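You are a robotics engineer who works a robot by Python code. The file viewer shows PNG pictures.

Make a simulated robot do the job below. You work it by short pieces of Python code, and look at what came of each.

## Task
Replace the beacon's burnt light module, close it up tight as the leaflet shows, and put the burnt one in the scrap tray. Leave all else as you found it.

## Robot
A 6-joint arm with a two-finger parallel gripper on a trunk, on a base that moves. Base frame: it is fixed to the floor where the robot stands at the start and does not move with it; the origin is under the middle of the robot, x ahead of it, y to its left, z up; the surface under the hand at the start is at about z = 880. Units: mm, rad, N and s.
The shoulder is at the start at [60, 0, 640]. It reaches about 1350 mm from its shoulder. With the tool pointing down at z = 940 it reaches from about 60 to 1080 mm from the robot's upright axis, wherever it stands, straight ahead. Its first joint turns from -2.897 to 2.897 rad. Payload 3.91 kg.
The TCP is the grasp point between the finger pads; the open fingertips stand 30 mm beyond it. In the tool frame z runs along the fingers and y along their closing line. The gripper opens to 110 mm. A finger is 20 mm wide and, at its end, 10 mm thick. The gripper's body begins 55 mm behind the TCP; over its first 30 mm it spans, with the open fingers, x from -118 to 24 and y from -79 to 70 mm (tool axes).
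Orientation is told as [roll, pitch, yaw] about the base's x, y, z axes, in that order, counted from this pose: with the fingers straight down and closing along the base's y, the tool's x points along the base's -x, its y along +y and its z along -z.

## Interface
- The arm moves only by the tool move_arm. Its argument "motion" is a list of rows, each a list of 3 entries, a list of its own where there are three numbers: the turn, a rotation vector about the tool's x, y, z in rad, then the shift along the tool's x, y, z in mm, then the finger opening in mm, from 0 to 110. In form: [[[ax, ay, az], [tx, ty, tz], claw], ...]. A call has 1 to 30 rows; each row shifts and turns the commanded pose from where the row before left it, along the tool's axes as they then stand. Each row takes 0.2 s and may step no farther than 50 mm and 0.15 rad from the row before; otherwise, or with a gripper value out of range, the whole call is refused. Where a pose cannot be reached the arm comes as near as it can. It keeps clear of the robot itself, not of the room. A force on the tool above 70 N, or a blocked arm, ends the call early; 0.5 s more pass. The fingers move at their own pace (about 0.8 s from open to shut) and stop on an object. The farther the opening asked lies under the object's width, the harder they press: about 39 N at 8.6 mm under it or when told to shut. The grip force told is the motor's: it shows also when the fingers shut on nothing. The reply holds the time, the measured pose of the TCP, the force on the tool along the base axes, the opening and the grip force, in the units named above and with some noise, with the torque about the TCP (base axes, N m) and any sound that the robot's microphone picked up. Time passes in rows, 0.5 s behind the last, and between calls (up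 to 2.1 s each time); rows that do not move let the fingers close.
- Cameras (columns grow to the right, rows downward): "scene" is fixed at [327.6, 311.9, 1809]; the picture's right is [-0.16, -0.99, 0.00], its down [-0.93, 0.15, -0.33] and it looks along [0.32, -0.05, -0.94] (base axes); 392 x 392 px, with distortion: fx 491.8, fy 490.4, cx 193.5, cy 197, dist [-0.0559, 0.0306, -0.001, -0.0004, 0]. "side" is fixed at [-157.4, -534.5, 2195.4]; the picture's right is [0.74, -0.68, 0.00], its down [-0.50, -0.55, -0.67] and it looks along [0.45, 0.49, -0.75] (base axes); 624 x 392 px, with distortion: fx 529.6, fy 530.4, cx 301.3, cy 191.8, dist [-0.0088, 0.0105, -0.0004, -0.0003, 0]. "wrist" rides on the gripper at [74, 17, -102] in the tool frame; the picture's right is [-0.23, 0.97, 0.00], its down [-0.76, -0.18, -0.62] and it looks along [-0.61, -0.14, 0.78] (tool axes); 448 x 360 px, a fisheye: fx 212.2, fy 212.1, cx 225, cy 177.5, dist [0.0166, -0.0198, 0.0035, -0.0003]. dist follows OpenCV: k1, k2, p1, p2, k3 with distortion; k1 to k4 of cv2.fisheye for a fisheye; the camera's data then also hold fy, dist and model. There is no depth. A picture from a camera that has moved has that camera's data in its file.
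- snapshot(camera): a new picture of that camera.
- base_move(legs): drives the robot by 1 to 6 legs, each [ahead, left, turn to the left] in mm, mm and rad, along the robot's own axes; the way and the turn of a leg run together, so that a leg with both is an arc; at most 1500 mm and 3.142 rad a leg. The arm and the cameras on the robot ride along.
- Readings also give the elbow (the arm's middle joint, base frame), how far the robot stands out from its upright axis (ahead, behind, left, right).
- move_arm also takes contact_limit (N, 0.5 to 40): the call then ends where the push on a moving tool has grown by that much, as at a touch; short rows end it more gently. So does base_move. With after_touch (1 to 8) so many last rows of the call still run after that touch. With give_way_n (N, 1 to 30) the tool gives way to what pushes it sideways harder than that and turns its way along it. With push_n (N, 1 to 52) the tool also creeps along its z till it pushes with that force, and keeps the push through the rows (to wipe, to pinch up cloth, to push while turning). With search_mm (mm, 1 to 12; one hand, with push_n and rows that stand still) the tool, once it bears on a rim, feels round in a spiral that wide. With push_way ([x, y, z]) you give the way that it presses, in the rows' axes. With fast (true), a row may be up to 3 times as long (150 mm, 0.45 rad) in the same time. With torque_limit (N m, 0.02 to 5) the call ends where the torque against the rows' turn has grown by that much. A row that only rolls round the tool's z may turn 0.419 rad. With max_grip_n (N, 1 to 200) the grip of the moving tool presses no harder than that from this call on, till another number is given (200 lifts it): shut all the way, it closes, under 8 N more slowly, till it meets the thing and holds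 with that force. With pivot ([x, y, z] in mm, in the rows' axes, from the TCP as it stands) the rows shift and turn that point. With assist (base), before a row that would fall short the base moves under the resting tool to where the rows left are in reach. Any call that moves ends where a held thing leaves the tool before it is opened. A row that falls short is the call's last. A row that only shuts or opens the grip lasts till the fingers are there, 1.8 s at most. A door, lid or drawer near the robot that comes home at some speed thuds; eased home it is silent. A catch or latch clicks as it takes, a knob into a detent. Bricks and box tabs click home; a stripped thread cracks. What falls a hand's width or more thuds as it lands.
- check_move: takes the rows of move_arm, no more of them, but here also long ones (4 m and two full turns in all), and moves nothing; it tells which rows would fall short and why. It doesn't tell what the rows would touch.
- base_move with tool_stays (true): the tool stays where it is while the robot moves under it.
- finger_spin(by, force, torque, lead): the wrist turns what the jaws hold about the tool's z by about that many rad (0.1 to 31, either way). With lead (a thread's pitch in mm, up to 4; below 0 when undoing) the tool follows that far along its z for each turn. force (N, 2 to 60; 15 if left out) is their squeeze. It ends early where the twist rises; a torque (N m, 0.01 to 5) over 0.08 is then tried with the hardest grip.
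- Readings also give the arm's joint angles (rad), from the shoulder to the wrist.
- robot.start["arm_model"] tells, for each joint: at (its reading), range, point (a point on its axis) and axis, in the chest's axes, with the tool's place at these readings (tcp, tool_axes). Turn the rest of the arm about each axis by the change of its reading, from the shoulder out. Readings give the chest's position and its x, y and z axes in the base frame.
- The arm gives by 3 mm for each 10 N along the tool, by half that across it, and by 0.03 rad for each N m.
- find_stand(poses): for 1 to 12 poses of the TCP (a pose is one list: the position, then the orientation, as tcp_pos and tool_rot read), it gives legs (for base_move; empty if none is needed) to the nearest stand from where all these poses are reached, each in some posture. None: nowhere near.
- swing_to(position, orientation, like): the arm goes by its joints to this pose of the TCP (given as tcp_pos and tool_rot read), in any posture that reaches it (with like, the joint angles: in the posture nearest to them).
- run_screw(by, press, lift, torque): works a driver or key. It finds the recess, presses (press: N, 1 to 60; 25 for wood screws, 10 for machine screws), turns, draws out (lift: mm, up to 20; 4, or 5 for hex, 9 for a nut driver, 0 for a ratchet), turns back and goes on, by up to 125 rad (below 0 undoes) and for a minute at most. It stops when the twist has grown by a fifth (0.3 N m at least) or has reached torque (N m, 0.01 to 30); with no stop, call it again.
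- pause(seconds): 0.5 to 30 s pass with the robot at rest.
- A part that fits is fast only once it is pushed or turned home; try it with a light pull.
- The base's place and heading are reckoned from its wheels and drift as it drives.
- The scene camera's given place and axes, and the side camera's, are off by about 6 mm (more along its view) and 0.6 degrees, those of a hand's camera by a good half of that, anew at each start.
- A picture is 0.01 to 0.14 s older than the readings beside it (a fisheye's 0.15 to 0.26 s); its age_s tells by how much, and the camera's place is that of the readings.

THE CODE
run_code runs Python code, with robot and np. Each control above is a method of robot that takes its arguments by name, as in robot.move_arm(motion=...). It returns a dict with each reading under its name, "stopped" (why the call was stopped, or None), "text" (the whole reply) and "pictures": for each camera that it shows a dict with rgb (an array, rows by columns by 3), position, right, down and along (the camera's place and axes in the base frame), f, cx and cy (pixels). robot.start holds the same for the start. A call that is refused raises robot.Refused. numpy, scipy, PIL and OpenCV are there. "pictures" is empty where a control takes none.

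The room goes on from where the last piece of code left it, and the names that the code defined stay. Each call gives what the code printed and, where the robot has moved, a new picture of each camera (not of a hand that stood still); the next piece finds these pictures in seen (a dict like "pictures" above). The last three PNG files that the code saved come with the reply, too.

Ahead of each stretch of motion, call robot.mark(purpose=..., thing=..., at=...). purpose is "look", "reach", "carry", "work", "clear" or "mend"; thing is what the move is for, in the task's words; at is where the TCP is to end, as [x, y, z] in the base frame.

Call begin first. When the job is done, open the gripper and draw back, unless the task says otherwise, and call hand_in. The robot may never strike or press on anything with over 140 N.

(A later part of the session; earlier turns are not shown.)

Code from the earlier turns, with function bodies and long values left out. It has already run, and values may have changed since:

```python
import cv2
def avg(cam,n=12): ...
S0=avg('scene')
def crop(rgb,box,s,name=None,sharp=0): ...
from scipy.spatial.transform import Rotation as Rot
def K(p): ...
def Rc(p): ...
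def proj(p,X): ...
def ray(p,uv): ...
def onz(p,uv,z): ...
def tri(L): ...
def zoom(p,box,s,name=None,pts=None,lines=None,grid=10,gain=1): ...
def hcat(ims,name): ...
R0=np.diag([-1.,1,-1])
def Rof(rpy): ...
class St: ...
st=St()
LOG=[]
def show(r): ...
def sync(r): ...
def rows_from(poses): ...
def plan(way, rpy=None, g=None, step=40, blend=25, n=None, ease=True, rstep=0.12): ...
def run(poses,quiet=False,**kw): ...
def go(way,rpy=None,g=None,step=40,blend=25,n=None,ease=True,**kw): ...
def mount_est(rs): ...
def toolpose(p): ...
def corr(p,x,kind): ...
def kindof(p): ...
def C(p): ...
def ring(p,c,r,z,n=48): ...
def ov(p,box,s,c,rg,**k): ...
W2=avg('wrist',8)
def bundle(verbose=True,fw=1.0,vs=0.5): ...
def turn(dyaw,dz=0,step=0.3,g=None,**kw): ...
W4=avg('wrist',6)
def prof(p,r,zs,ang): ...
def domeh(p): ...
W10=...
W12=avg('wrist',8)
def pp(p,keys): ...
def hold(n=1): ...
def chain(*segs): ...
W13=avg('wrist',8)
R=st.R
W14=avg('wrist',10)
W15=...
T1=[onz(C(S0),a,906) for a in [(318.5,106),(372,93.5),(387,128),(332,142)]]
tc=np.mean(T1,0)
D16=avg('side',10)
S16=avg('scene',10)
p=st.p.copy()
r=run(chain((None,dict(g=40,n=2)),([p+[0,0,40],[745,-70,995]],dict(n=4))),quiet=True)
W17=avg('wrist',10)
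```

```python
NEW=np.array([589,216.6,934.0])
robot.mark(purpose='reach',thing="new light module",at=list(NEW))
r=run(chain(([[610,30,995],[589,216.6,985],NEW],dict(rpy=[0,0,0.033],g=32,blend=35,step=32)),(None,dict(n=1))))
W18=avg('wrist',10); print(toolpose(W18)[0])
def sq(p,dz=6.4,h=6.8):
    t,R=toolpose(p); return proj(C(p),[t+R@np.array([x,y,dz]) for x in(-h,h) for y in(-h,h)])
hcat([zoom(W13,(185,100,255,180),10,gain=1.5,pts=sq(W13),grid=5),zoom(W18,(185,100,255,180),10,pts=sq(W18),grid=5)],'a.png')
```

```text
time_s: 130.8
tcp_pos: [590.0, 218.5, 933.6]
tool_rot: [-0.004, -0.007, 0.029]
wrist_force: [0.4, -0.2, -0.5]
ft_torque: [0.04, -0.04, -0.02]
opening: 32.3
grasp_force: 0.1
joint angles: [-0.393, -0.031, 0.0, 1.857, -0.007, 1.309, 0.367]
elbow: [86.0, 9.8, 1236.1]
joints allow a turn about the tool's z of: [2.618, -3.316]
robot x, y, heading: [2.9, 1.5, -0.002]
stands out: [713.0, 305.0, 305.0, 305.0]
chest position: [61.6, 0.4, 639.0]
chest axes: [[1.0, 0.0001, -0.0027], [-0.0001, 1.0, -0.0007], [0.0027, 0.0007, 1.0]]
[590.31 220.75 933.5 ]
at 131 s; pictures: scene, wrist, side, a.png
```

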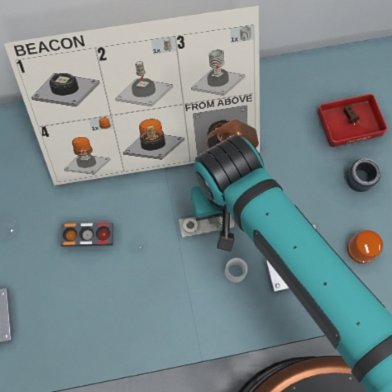

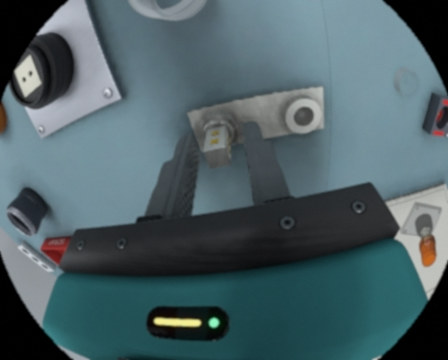

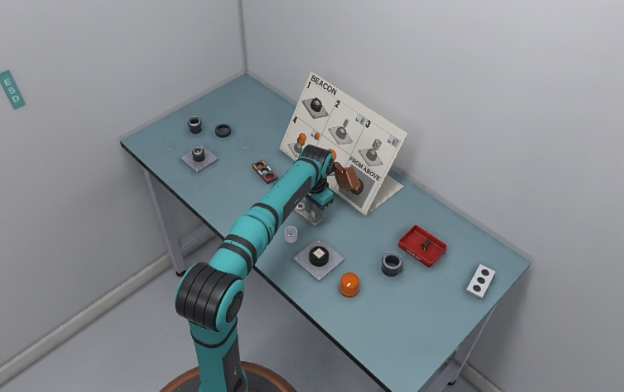

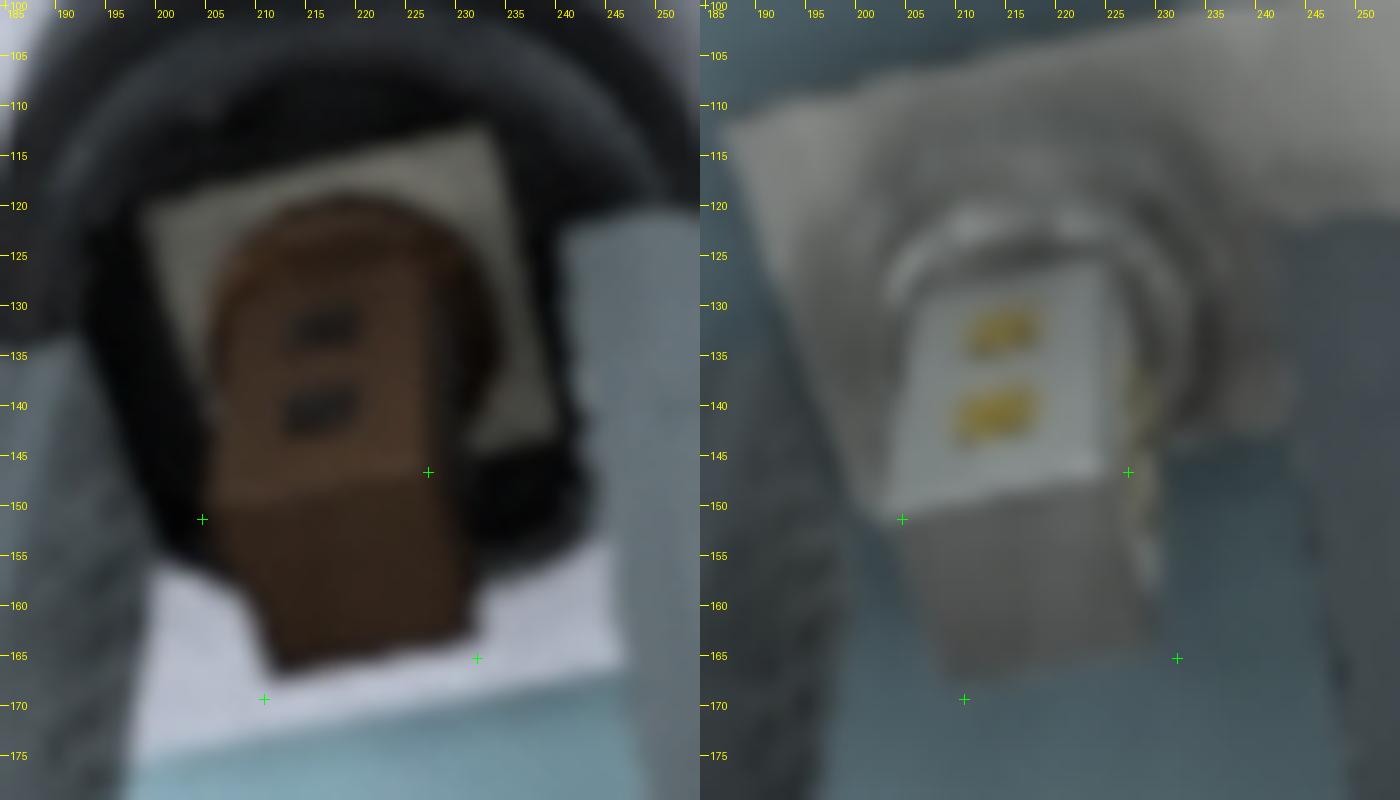

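```python
p=st.p+np.array([0.2,-1.5,0]); R=Rot.from_rotvec([0.005,0.007,0]).as_matrix()@st.R
r=run([(p,R,22),(p,R,0),(p,R,0),(p,R,0)],max_grip_n=35)
W19=avg('wrist',10); print(toolpose(W19)[0])
if 10<r['opening']<16:
    robot.mark(purpose='carry',thing="new light module",at=[493.8,96.2,978])
    r=go([p+[0,0,20]],n=5,ease=False,contact_limit=12)
    W20=avg('wrist',12); print(toolpose(W20)[0])
    hcat([zoom(W15,(190,105,245,175),9,gain=1.7,grid=5),zoom(W19,(190,105,245,175),9,grid=5,gain=1.3),zoom(W20,(190,105,245,175),9,grid=5,gain=1.3)],'a.png')
    D20=avg('side',12); zoom(D20,(290,185,335,230),20,'b.png')
```

```text
time_s: 132.3
tcp_pos: [590.4, 216.4, 934.1]
tool_rot: [0.003, 0.004, 0.027]
wrist_force: [0.2, 0.1, 0.1]
mean force: [-0.02, -0.27, 0.03]
ft_torque: [0.0, -0.01, 0.01]
opening: 12.6
grasp_force: 34.6
joint angles: [-0.386, -0.03, 0.0, 1.855, 0.005, 1.314, 0.356]
elbow: [86.0, 9.8, 1236.1]
joints allow a turn about the tool's z of: [2.618, -3.316]
robot x, y, heading: [2.9, 1.5, -0.002]
stands out: [714.0, 305.0, 305.0, 305.0]
chest position: [61.6, 0.4, 639.0]
chest axes: [[1.0, 0.0, -0.0027], [0.0, 1.0, -0.0007], [0.0027, 0.0007, 1.0]]
[590.54 217.18 932.46]
time_s: 133.8
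tcp_pos: [590.4, 216.3, 955.0]
tool_rot: [0.003, 0.004, 0.027]
wrist_force: [0.3, 0.1, 0.3]
ft_torque: [-0.02, 0.0, -0.01]
opening: 12.6
grasp_force: 34.6
joint angles: [-0.386, -0.035, 0.0, 1.824, 0.005, 1.351, 0.356]
elbow: [82.3, 10.4, 1234.1]
joints allow a turn about the tool's z of: [2.618, -3.316]
robot x, y, heading: [2.9, 1.5, -0.002]
stands out: [714.0, 305.0, 305.0, 305.0]
chest position: [61.6, 0.4, 639.0]
chest axes: [[1.0, 0.0, -0.0027], [0.0, 1.0, -0.0007], [0.0027, 0.0007, 1.0]]
[589.33 216.02 952.57]
at 134 s; pictures: scene, wrist, side, a.png, b.png
```

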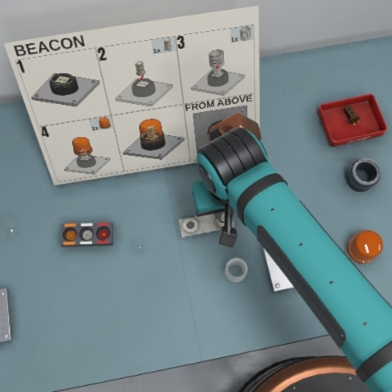

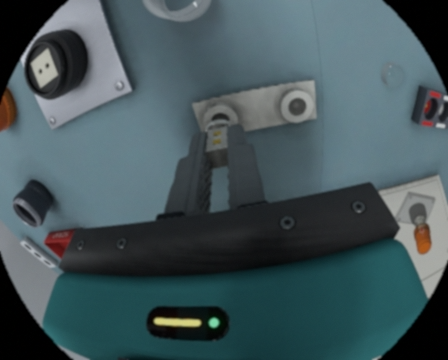

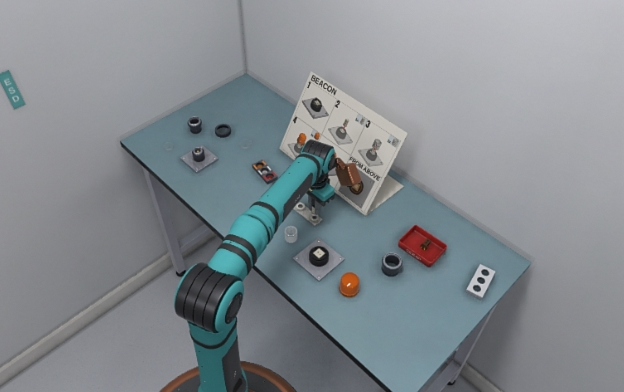

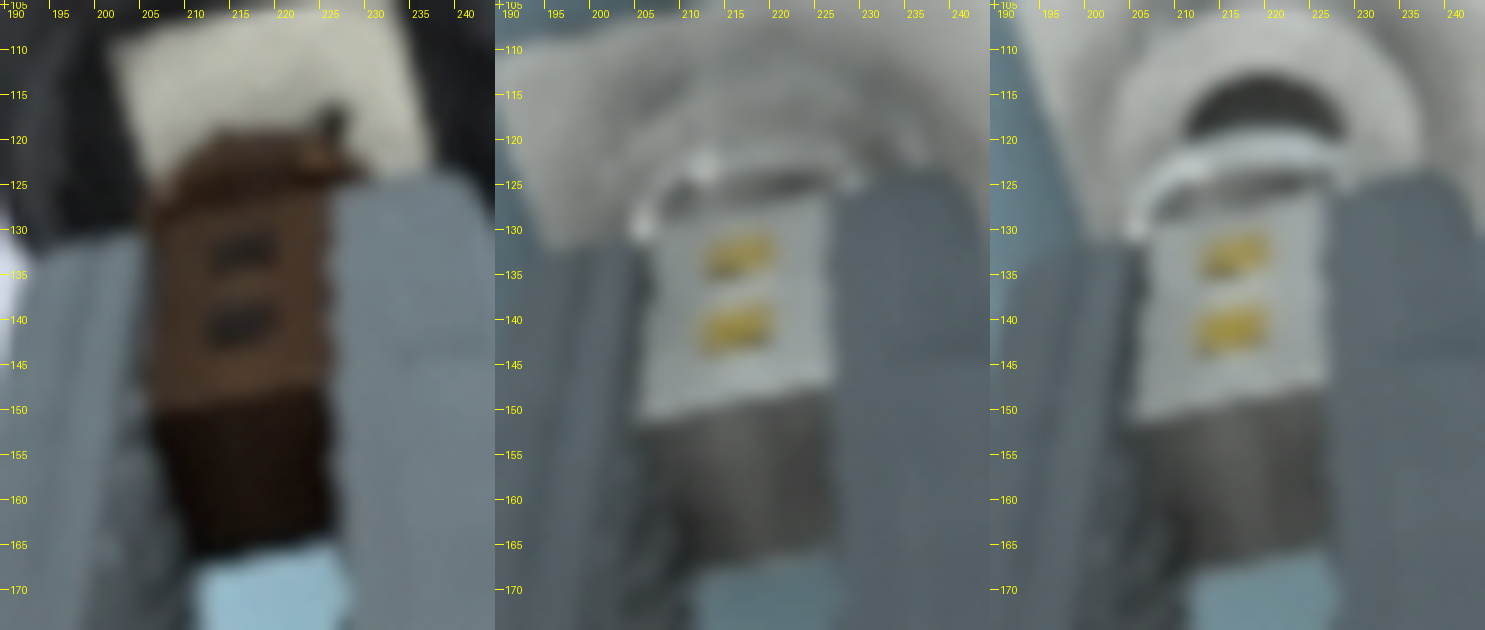

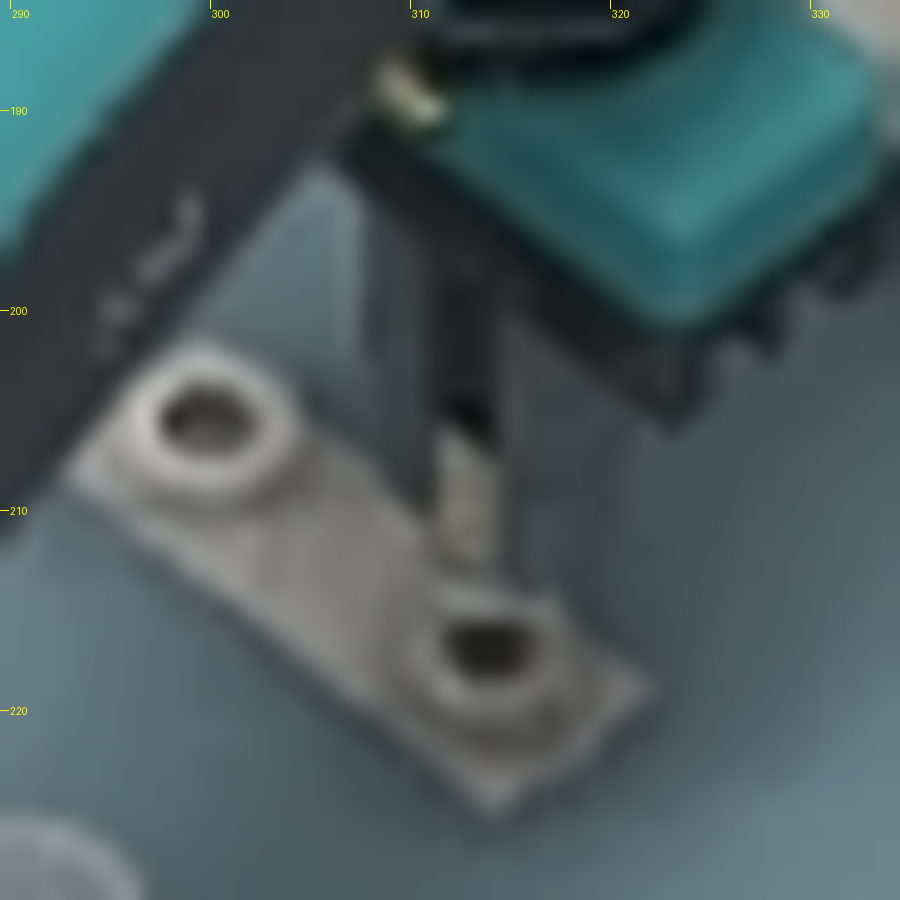

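```python
Rn=Rot.from_rotvec([-0.001,-0.002,0.002]).as_matrix()@st.R
rpy=Rot.from_matrix(Rn@R0).as_euler('xyz')
r=run(chain(([[589.2,215.1,995],[493.0,94.5,995],[493.0,94.5,977.4]],dict(rpy=rpy,blend=18,step=26)),(None,dict(n=1))))
W21=avg('wrist',12); print(toolpose(W21)[0])
def reg(A,Bp,mask_fn,z):
    # shift of the tool (base mm, yaw) that makes picture Bp match picture A on the plane z
    pass
def shift(A,Bp,box):
    a=cv2.cvtColor(A['rgb'],cv2.COLOR_RGB2GRAY).astype(np.float32); b=cv2.cvtColor(Bp['rgb'],cv2.COLOR_RGB2GRAY).astype(np.float32)
    x0,y0,x1,y1=box; w=np.array([[1,0,x0],[0,1,y0]],np.float32)
    cc,w=cv2.findTransformECC(a[y0:y1,x0:x1],b,w,cv2.MOTION_TRANSLATION,(3,100,1e-6),None,1)
    return np.array([w[0,2]-x0,w[1,2]-y0,cc])
BX={'sockL':(195,100,212,116),'sockR':(222,95,240,112),'mm':(143,62,168,86),'mp':(250,34,276,60),'pp':(266,132,290,153)}
for k,b in BX.items(): print(k,shift(W15,W21,b))
hcat([zoom(W15,(190,95,250,175),11,gain=1.5,grid=5),zoom(W21,(190,95,250,175),11,grid=5,gain=1.5)],'a.png')
```

```text
time_s: 136.2
tcp_pos: [491.8, 96.4, 978.1]
tool_rot: [0.0, 0.005, 0.036]
wrist_force: [0.3, 0.3, -1.1]
ft_torque: [-0.03, 0.01, 0.02]
opening: 12.6
grasp_force: 35.1
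joint angles: [-0.218, -0.257, 0.0, 1.986, 0.002, 1.414, 0.182]
elbow: [-41.4, -24.4, 1226.6]
joints allow a turn about the tool's z of: [2.793, -3.142]
robot x, y, heading: [2.9, 1.5, -0.002]
stands out: [617.0, 305.0, 305.0, 305.0]
chest position: [61.1, 0.0, 639.1]
chest axes: [[1.0, 0.0, -0.0018], [0.0, 1.0, -0.0002], [0.0018, 0.0002, 1.0]]
[492.25  96.26 978.24]
sockL [-0.44  1.04  1.  ]
sockR [-0.95  1.28  1.  ]
mm [0.47 0.99 1.  ]
mp [-0.73  2.17  0.99]
pp [-1.71  1.07  0.99]
at 136 s; pictures: scene, wrist, side, a.png
```

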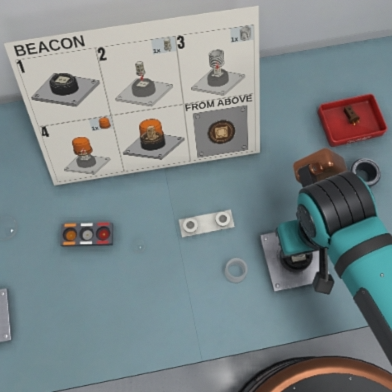

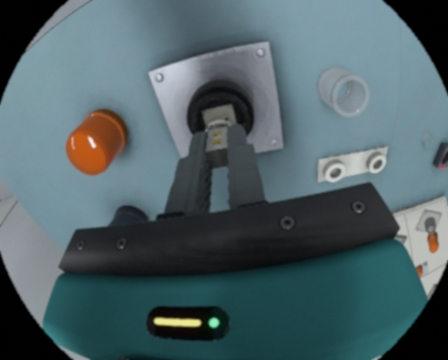

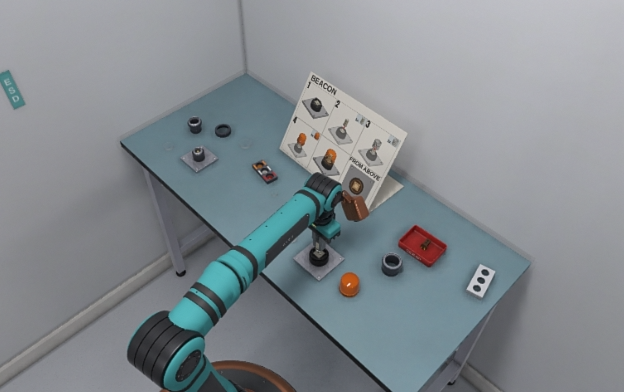

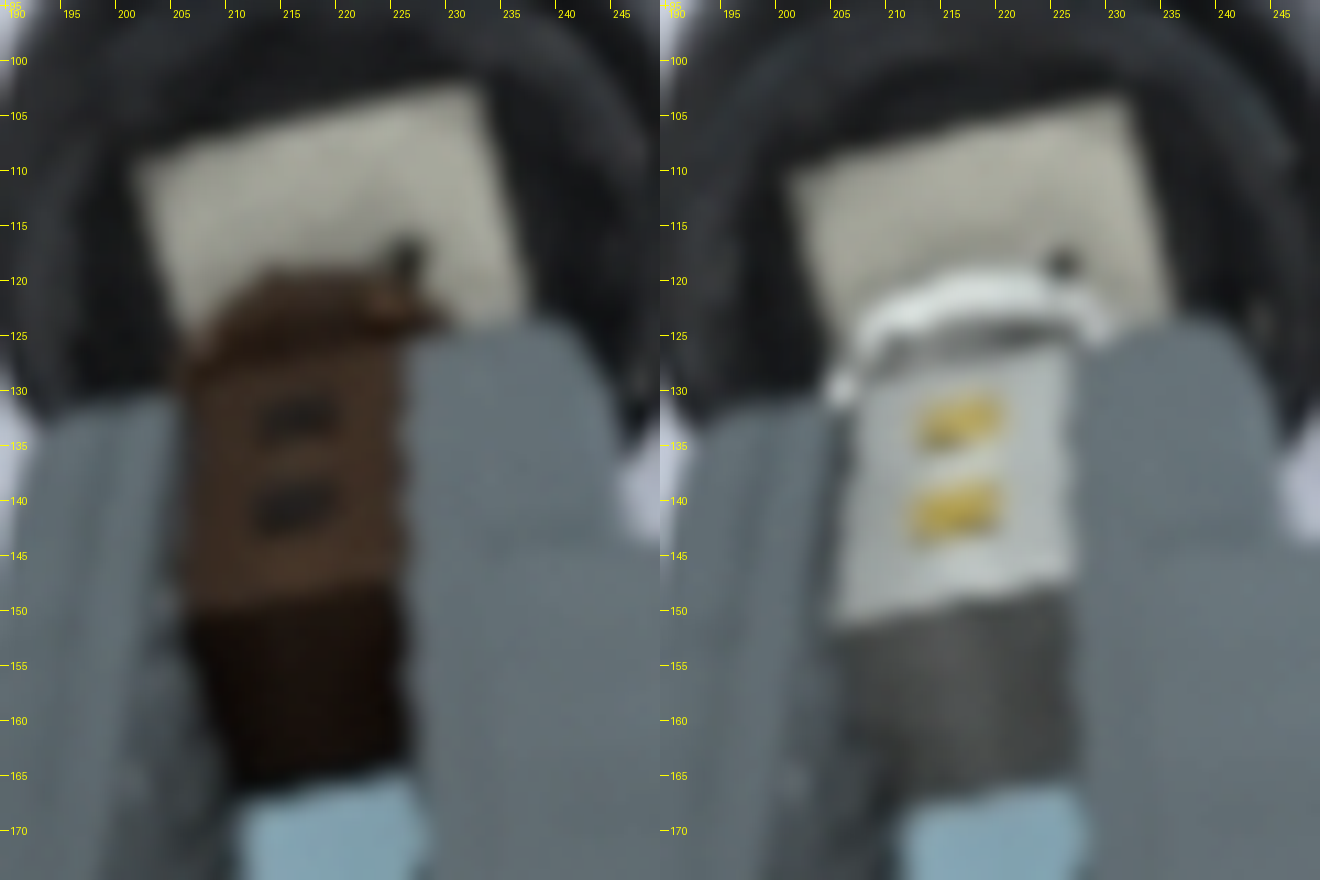

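```python
robot.mark(purpose='work',thing="new light module",at=[493.8,96.2,955])
Rn=Rot.from_rotvec([0.001,-0.002,-0.008]).as_matrix()@st.R
p=st.p+np.array([0.4,-0.75,0])
ps=[(p+[0,0,-d],Rn,0) for d in (4,8,10,12,14,16,18,20,22,23.5)]
def run(poses,quiet=False,**kw):
    p0=st.p.copy()
    r=robot.move_arm(motion=rows_from(poses),**kw)
    st.p,st.R,st.g=poses[-1][0].copy(),poses[-1][1].copy(),poses[-1][2]
    if r['stopped'] or 'push_n' in kw: st.p[2]=r['tcp_pos'][2]
    st.last=r; LOG.append(r)
    if not quiet: print(r['text'])
    return r
r=run(ps,contact_limit=5)
W22=avg('wrist',12); print(toolpose(W22)[0])
hcat([zoom(W14,(190,95,250,175),11,gain=1.5,grid=5),zoom(W22,(190,95,250,175),11,grid=5,gain=1.5)],'a.png')
```

```text
time_s: 138.4
tcp_pos: [493.4, 95.0, 962.0]
tool_rot: [0.0, 0.003, 0.028]
wrist_force: [-0.8, 0.2, -1.0]
ft_torque: [-0.02, 0.02, -0.01]
opening: 12.6
grasp_force: 35.1
joint angles: [-0.216, -0.251, 0.0, 2.012, 0.0, 1.386, 0.188]
elbow: [-41.2, -22.8, 1227.7]
joints allow a turn about the tool's z of: [2.793, -3.142]
robot x, y, heading: [2.9, 1.5, -0.002]
stands out: [618.0, 305.0, 305.0, 305.0]
chest position: [61.6, -0.3, 639.6]
chest axes: [[1.0, -0.0001, -0.0018], [0.0001, 1.0, -0.0001], [0.0018, 0.0001, 1.0]]
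stopped in row 8: the force on the tool changed by as much as was asked; the commanded pose now lies on the row's line, as far along as the tool got
[495.56  95.89 961.01]
at 138 s; pictures: scene, wrist, side, a.png
```

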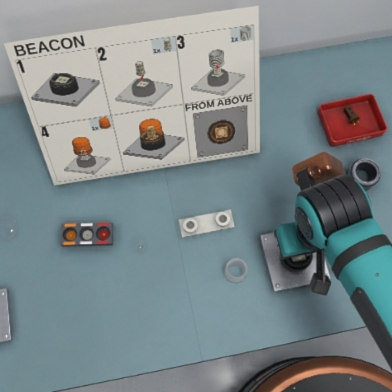

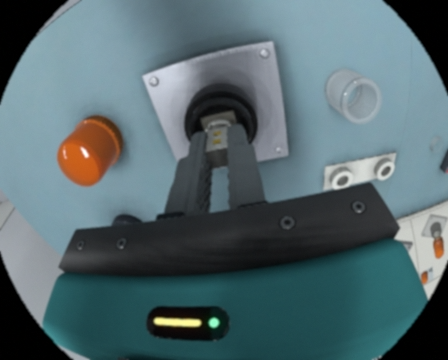

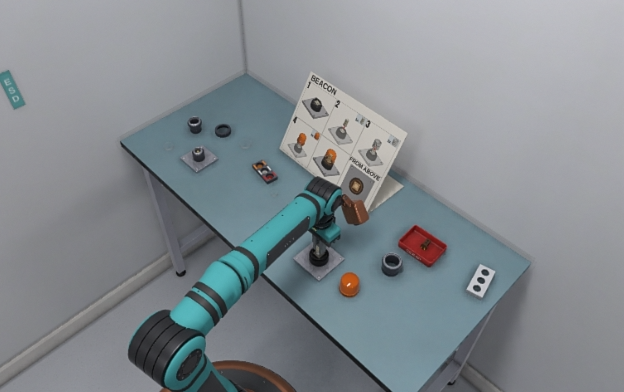

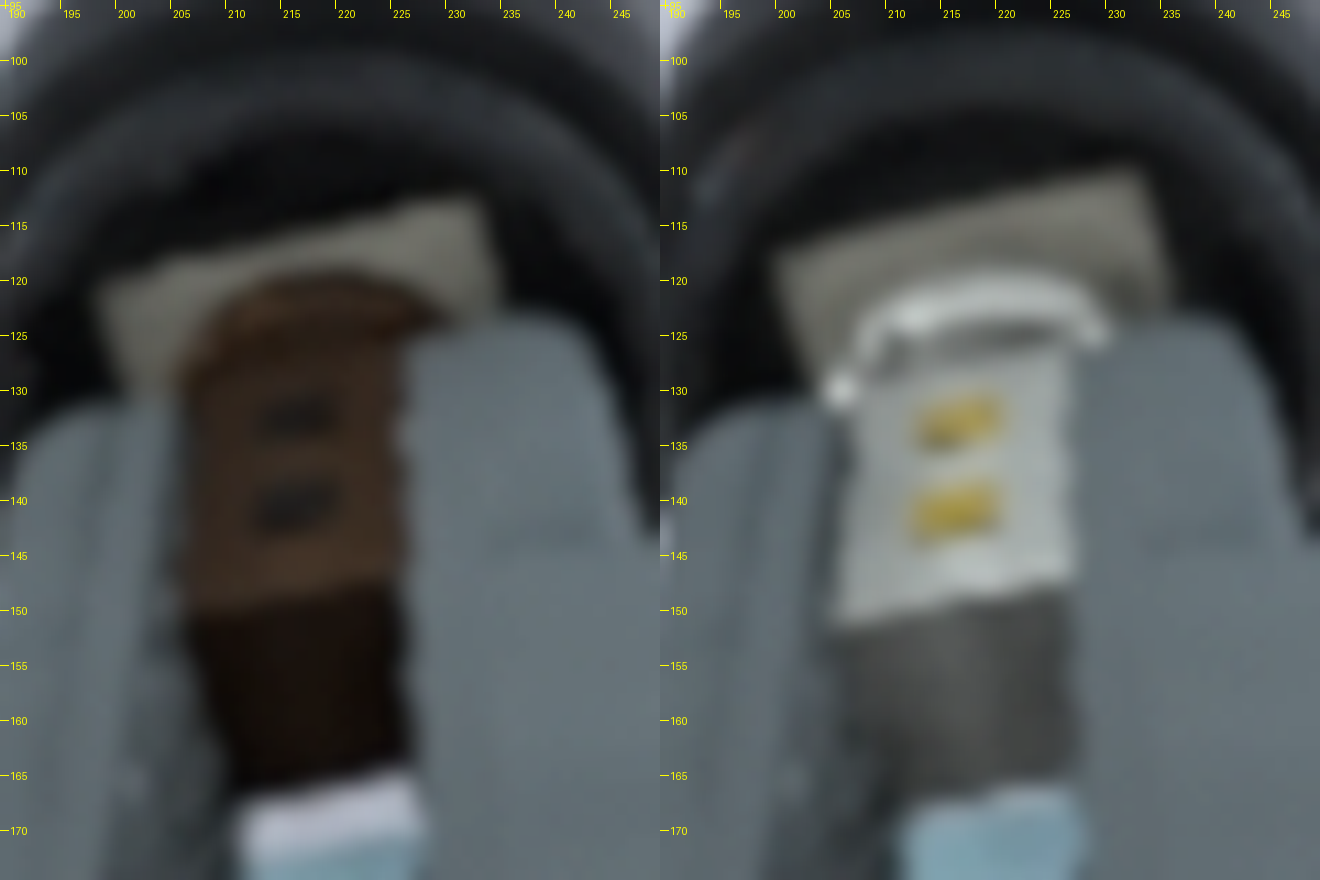

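```python
c=C(W17)
for zf in (883,885,887):
    tipL=onz(c,(193.2,111.3),zf+10.7); tipR=onz(c,(202.1,107.8),zf+10.7)
    bL=onz(c,(196.8,119.3),zf+10); bR=onz(c,(206,115.3),zf+10)
    e1=onz(c,(209.3,146.6),zf+14); e2=onz(c,(220.8,142),zf+14)
    l1=onz(c,(207.6,131.3),zf+15.5); l2=onz(c,(212.4,139.5),zf+14.7)
    print(zf,'spacing',np.linalg.norm(tipL-tipR),'pin',np.linalg.norm(tipL-bL),np.linalg.norm(tipR-bR),'total',np.linalg.norm(((tipL+tipR-e1-e2)/2)[:2]),'width',np.linalg.norm(e1-e2),'leds',np.linalg.norm(l1-l2))
print(shift(W14,W22,(192,112,206,126)),shift(W14,W22,(222,105,240,118)),shift(W15,W22,(222,95,240,112)) if 0 else '')
hcat([zoom(W17,(185,100,230,152),16,gain=1.8,grid=5)],'a.png')
D22=avg('side',12); S22=avg('scene',12)
hcat([zoom(D22,(303,232,335,268),22,gain=1.4),zoom(D16,(303,232,335,268),22,gain=1.4)],'b.png')
hcat([zoom(W18,(5,25,80,115),9,gain=1.3),zoom(W20,(15,20,95,105),9,gain=1.3)],'c.png')
```

```text
883 spacing 9.88769521117388 pin 9.820153802566175 9.305995282622828 total 42.52964902303661 width 13.779724833399094 leds 11.243267540808105
885 spacing 9.790029941780517 pin 9.726161344786682 9.21695629248377 total 42.09290202280326 width 13.641361191447682 leds 11.13391124905874
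887 spacing 9.692364672387138 pin 9.632173960931757 9.127922588141702 total 41.6561569076045 width 13.502997549496298 leds 11.024561004932451
[ 1.53 -2.71  0.99] [ 0.34 -2.52  0.99]
at 138 s; pictures: a.png, b.png, c.png
```

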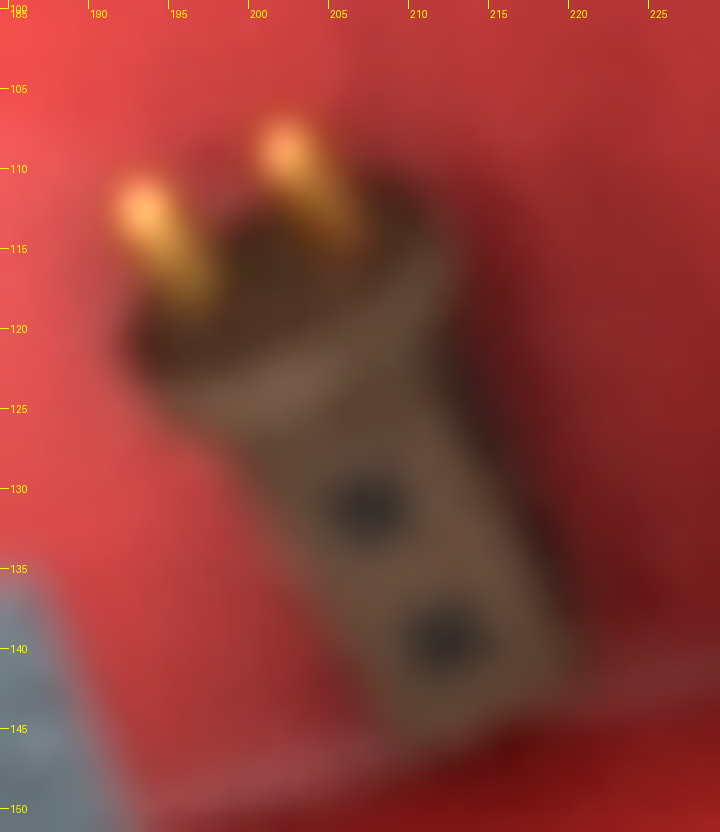

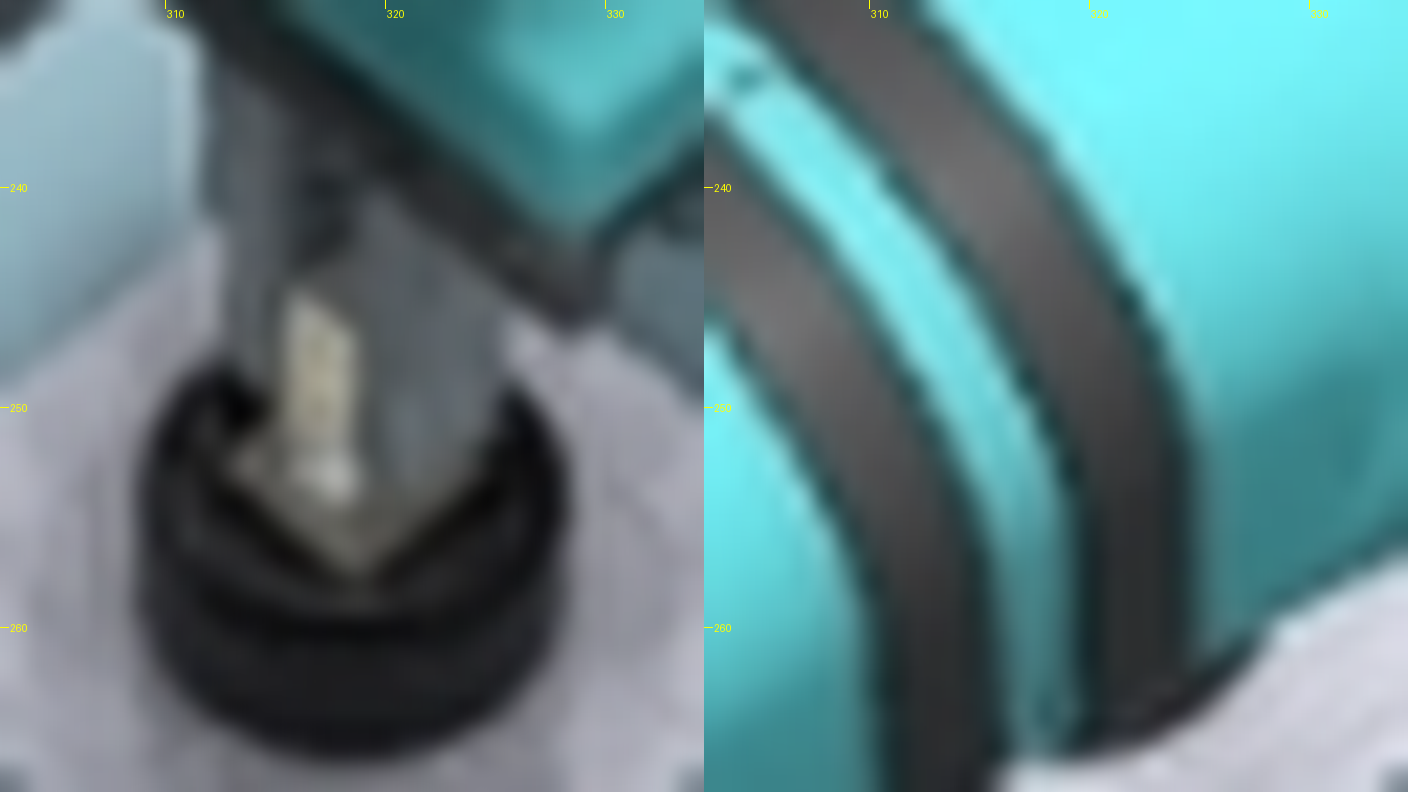

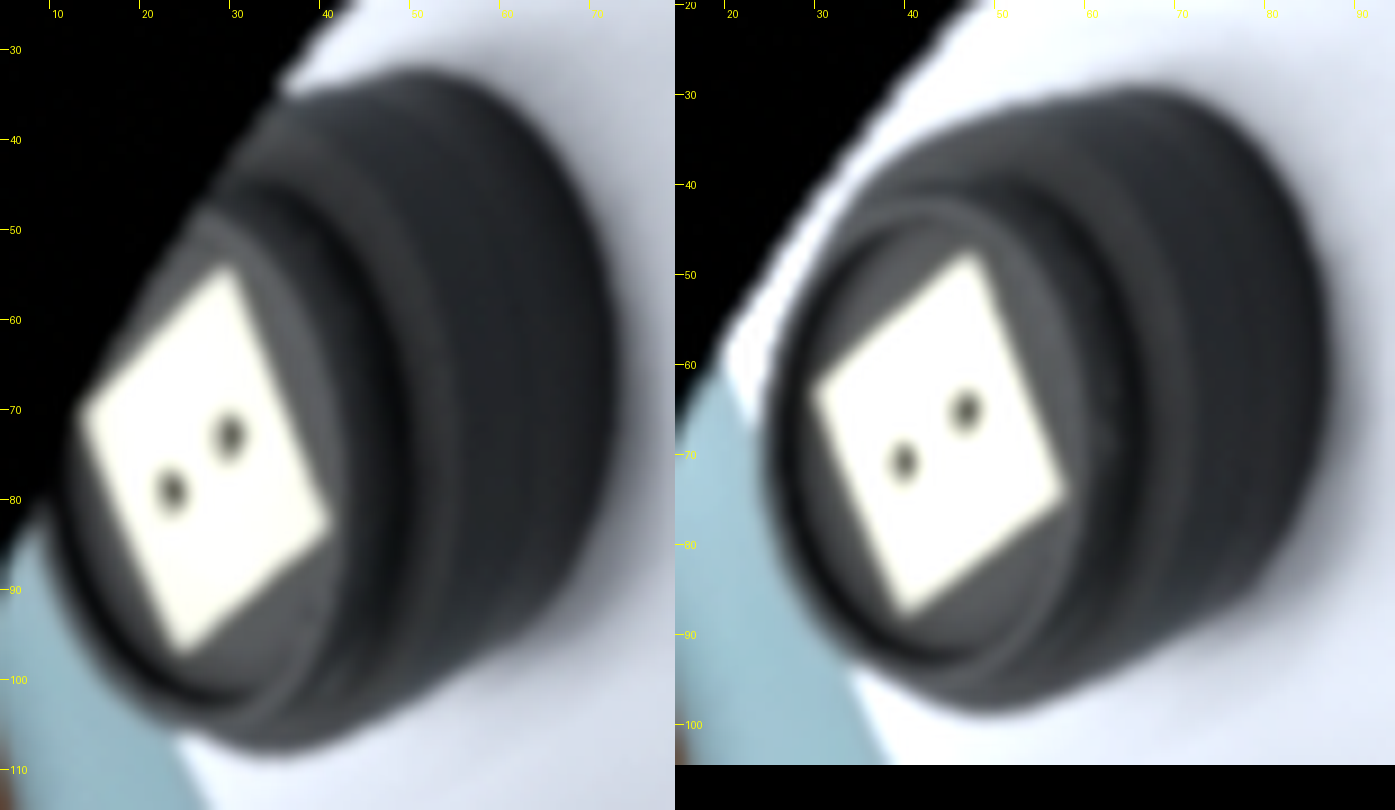

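```python
p=st.p.copy(); p[2]=961.5; st.p=p.copy()
r=run([(p+[0,0,-d],st.R,0) for d in (1.5,3,4.5,6,7.5,9,10.5,12,13,13)],contact_limit=22)
W23=avg('wrist',12); print(toolpose(W23)[0])
print(shift(W14,W23,(192,112,206,126)),shift(W14,W23,(222,105,240,118)),shift(W22,W23,(208,128,226,152)))
hcat([zoom(W14,(190,95,250,175),11,gain=1.5,grid=5),zoom(W23,(190,95,250,175),11,grid=5,gain=1.5)],'a.png')
```

```text
time_s: 140.6
tcp_pos: [493.1, 93.8, 955.1]
tool_rot: [0.005, 0.0, 0.029]
wrist_force: [-3.3, 2.9, 15.1]
ft_torque: [0.1, 0.13, 0.0]
opening: 12.6
grasp_force: 34.7
joint angles: [-0.213, -0.251, 0.0, 2.025, 0.005, 1.367, 0.183]
elbow: [-41.2, -22.8, 1227.7]
joints allow a turn about the tool's z of: [2.793, -3.142]
robot x, y, heading: [2.9, 1.5, -0.002]
stands out: [617.0, 305.0, 305.0, 305.0]
chest position: [60.4, 0.0, 640.1]
chest axes: [[1.0, 0.0, -0.0009], [0.0, 1.0, -0.0003], [0.0009, 0.0003, 1.0]]
heard: snap
[493.75  95.4  954.17]
[0.62 0.67 0.99] [0.78 0.7  0.99] [-0.06  0.26  0.95]
at 141 s; pictures: scene, wrist, side, a.png
```

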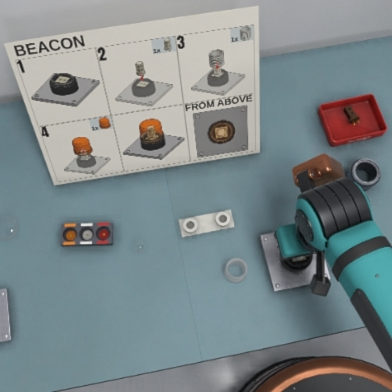

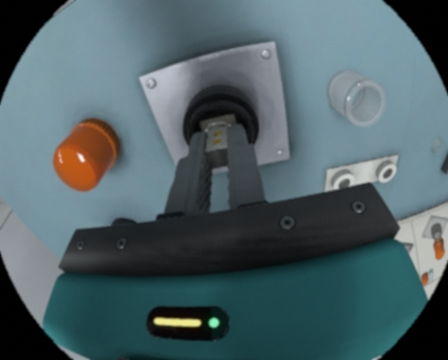

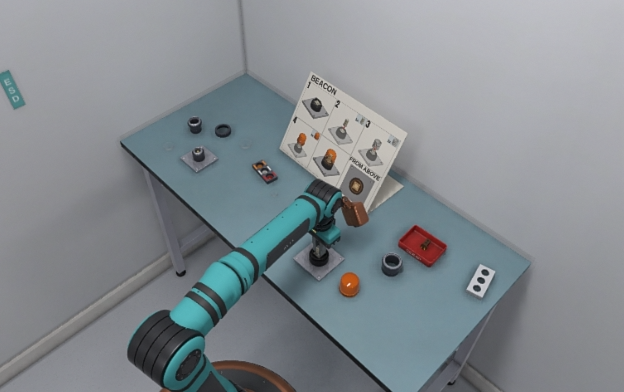

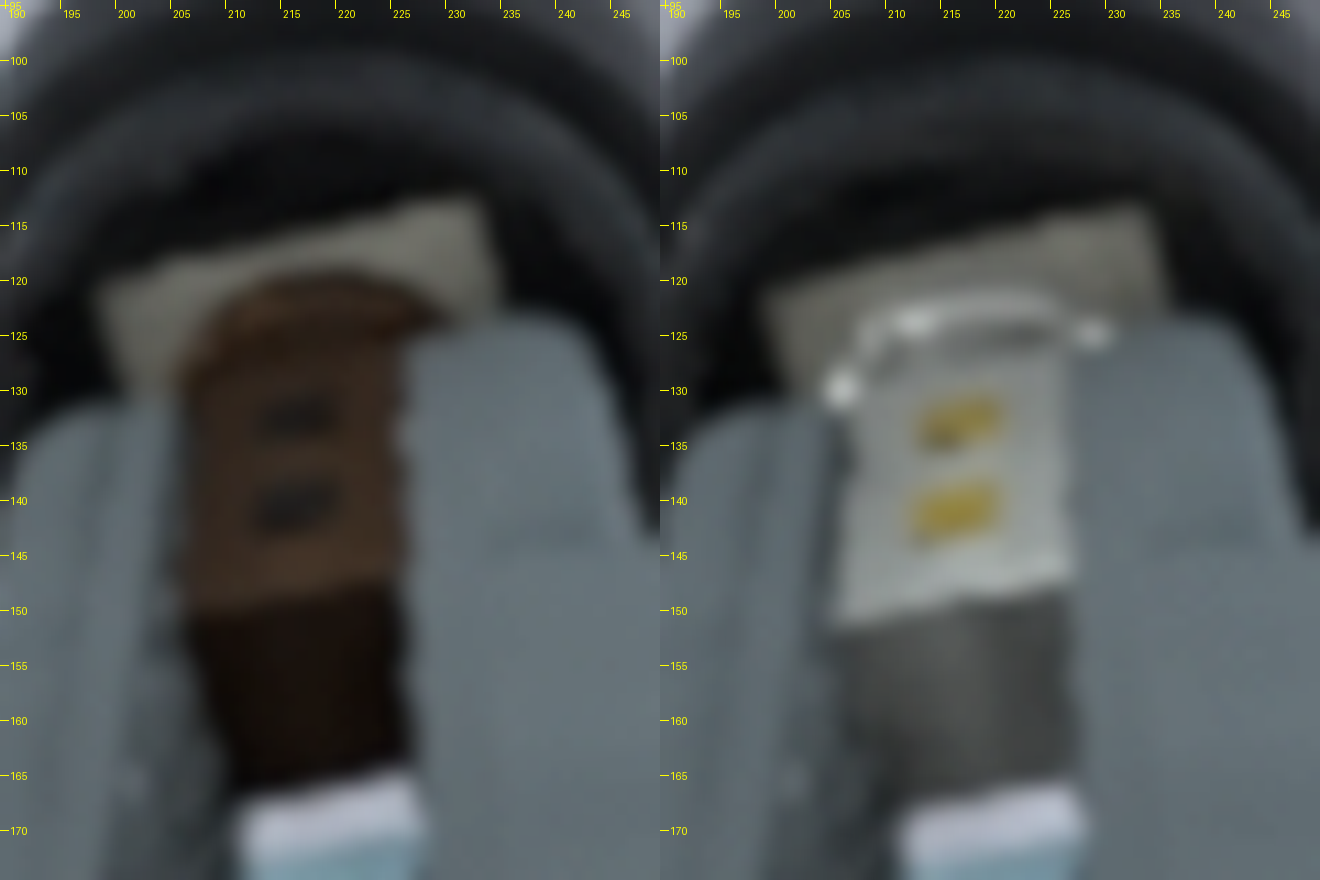

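```python
p=st.p.copy()
r=run([(p+[0,0,d],st.R,0) for d in (4,7.3,7.3,7.3)])
W24=avg('wrist',6); print(toolpose(W24)[0]); print(shift(W14,W24,(192,112,206,126)),shift(W14,W24,(222,105,240,118)))
print(st.p,Rot.from_matrix(st.R@R0).as_euler('xyz')*1000)
```

```text
time_s: 141.4
tcp_pos: [493.0, 93.8, 955.1]
tool_rot: [0.004, -0.002, 0.029]
wrist_force: [1.2, 2.1, -1.0]
mean force: [0.21, 2.56, -1.07]
ft_torque: [0.11, 0.01, -0.01]
opening: 12.6
grasp_force: 34.5
joint angles: [-0.215, -0.255, 0.0, 2.026, 0.003, 1.367, 0.185]
elbow: [-43.8, -22.9, 1226.9]
joints allow a turn about the tool's z of: [2.793, -3.142]
robot x, y, heading: [3.0, 1.5, -0.002]
stands out: [617.0, 305.0, 305.0, 305.0]
chest position: [61.4, 0.5, 638.7]
chest axes: [[1.0, 0.0, -0.0019], [0.0, 1.0, -0.0004], [0.0019, 0.0004, 1.0]]
[493.72  95.47 954.11]
[0.6  0.63 0.99] [0.87 0.84 0.99]
[493.4   93.75 955.8 ] [ 5.1   2.84 27.02]
at 141 s; pictures: scene, wrist, side
```

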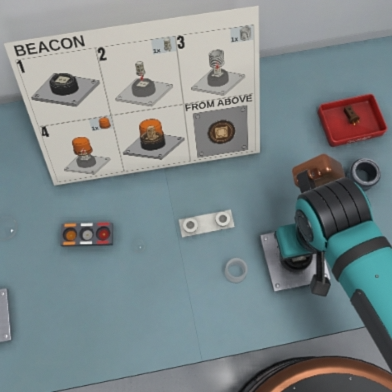

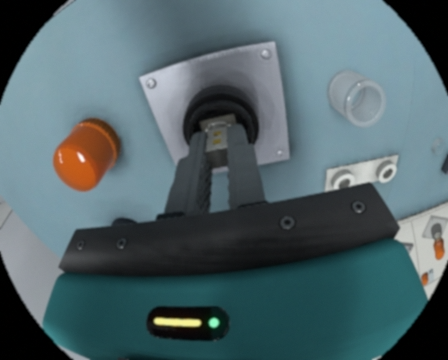

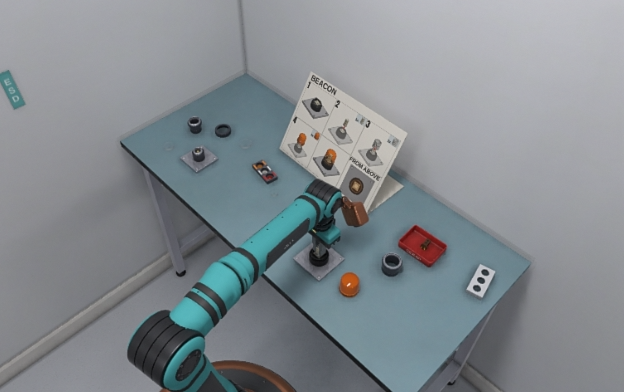

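```python
robot.mark(purpose='clear',thing="new light module",at=[493.4,94,985])
p=st.p.copy()
r=run(chain((None,dict(g=30,n=1)),([p+[0,0,28]],dict(n=2,g=36))),quiet=True); show(r)
W25=avg('wrist',8)
robot.mark(purpose='reach',thing="clear lens",at=[485,211.6,922.5])
r=run(chain(([[493.4,96,1000],[485.2,211.2,995],[485.2,211.2,923]],dict(rpy=[0.003,0.003,0.031],g=62,blend=24,step=28)),(None,dict(n=1))))
W26=avg('wrist',10); print(toolpose(W26)[0])
print(shift(W12,W26,(100,98,124,122)),shift(W12,W26,(192,104,248,122)),shift(W12,W26,(196,165,244,190)))
hcat([zoom(W12,(170,95,270,195),7),zoom(W26,(170,95,270,195),7)],'a.png')
hcat([zoom(W25,(185,90,255,170),9,gain=1.3),zoom(W12,(45,160,115,235),6,gain=1.3),zoom(W26,(45,160,115,235),6,gain=1.3)],'b.png')
```

```text
t 142.8 pos [492.3, 95.0, 984.0] rot [0.004, 0.0, 0.029] F [0.3, -0.3, -0.3] T [0.0, 0.01, -0.01] open 35.9 grip 0.1 stopped None
time_s: 145.3
tcp_pos: [485.6, 211.7, 924.0]
tool_rot: [-0.001, 0.001, 0.028]
wrist_force: [0.3, 0.8, -0.2]
ft_torque: [-0.01, 0.0, 0.05]
opening: 62.0
grasp_force: 0.0
joint angles: [-0.463, -0.188, 0.0, 2.028, 0.0, 1.302, 0.435]
elbow: [1.2, -27.5, 1232.1]
joints allow a turn about the tool's z of: [2.443, -3.316]
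robot x, y, heading: [2.9, 1.5, -0.002]
stands out: [610.0, 305.0, 305.0, 305.0]
chest position: [61.4, 0.6, 638.7]
chest axes: [[1.0, 0.0, -0.002], [0.0, 1.0, -0.0005], [0.002, 0.0005, 1.0]]
[486.25 212.9  923.12]
[-0.72 -0.66  1.  ] [-0.88 -0.41  0.98] [-0.7  -1.51  0.99]
at 145 s; pictures: scene, wrist, side, a.png, b.png
```

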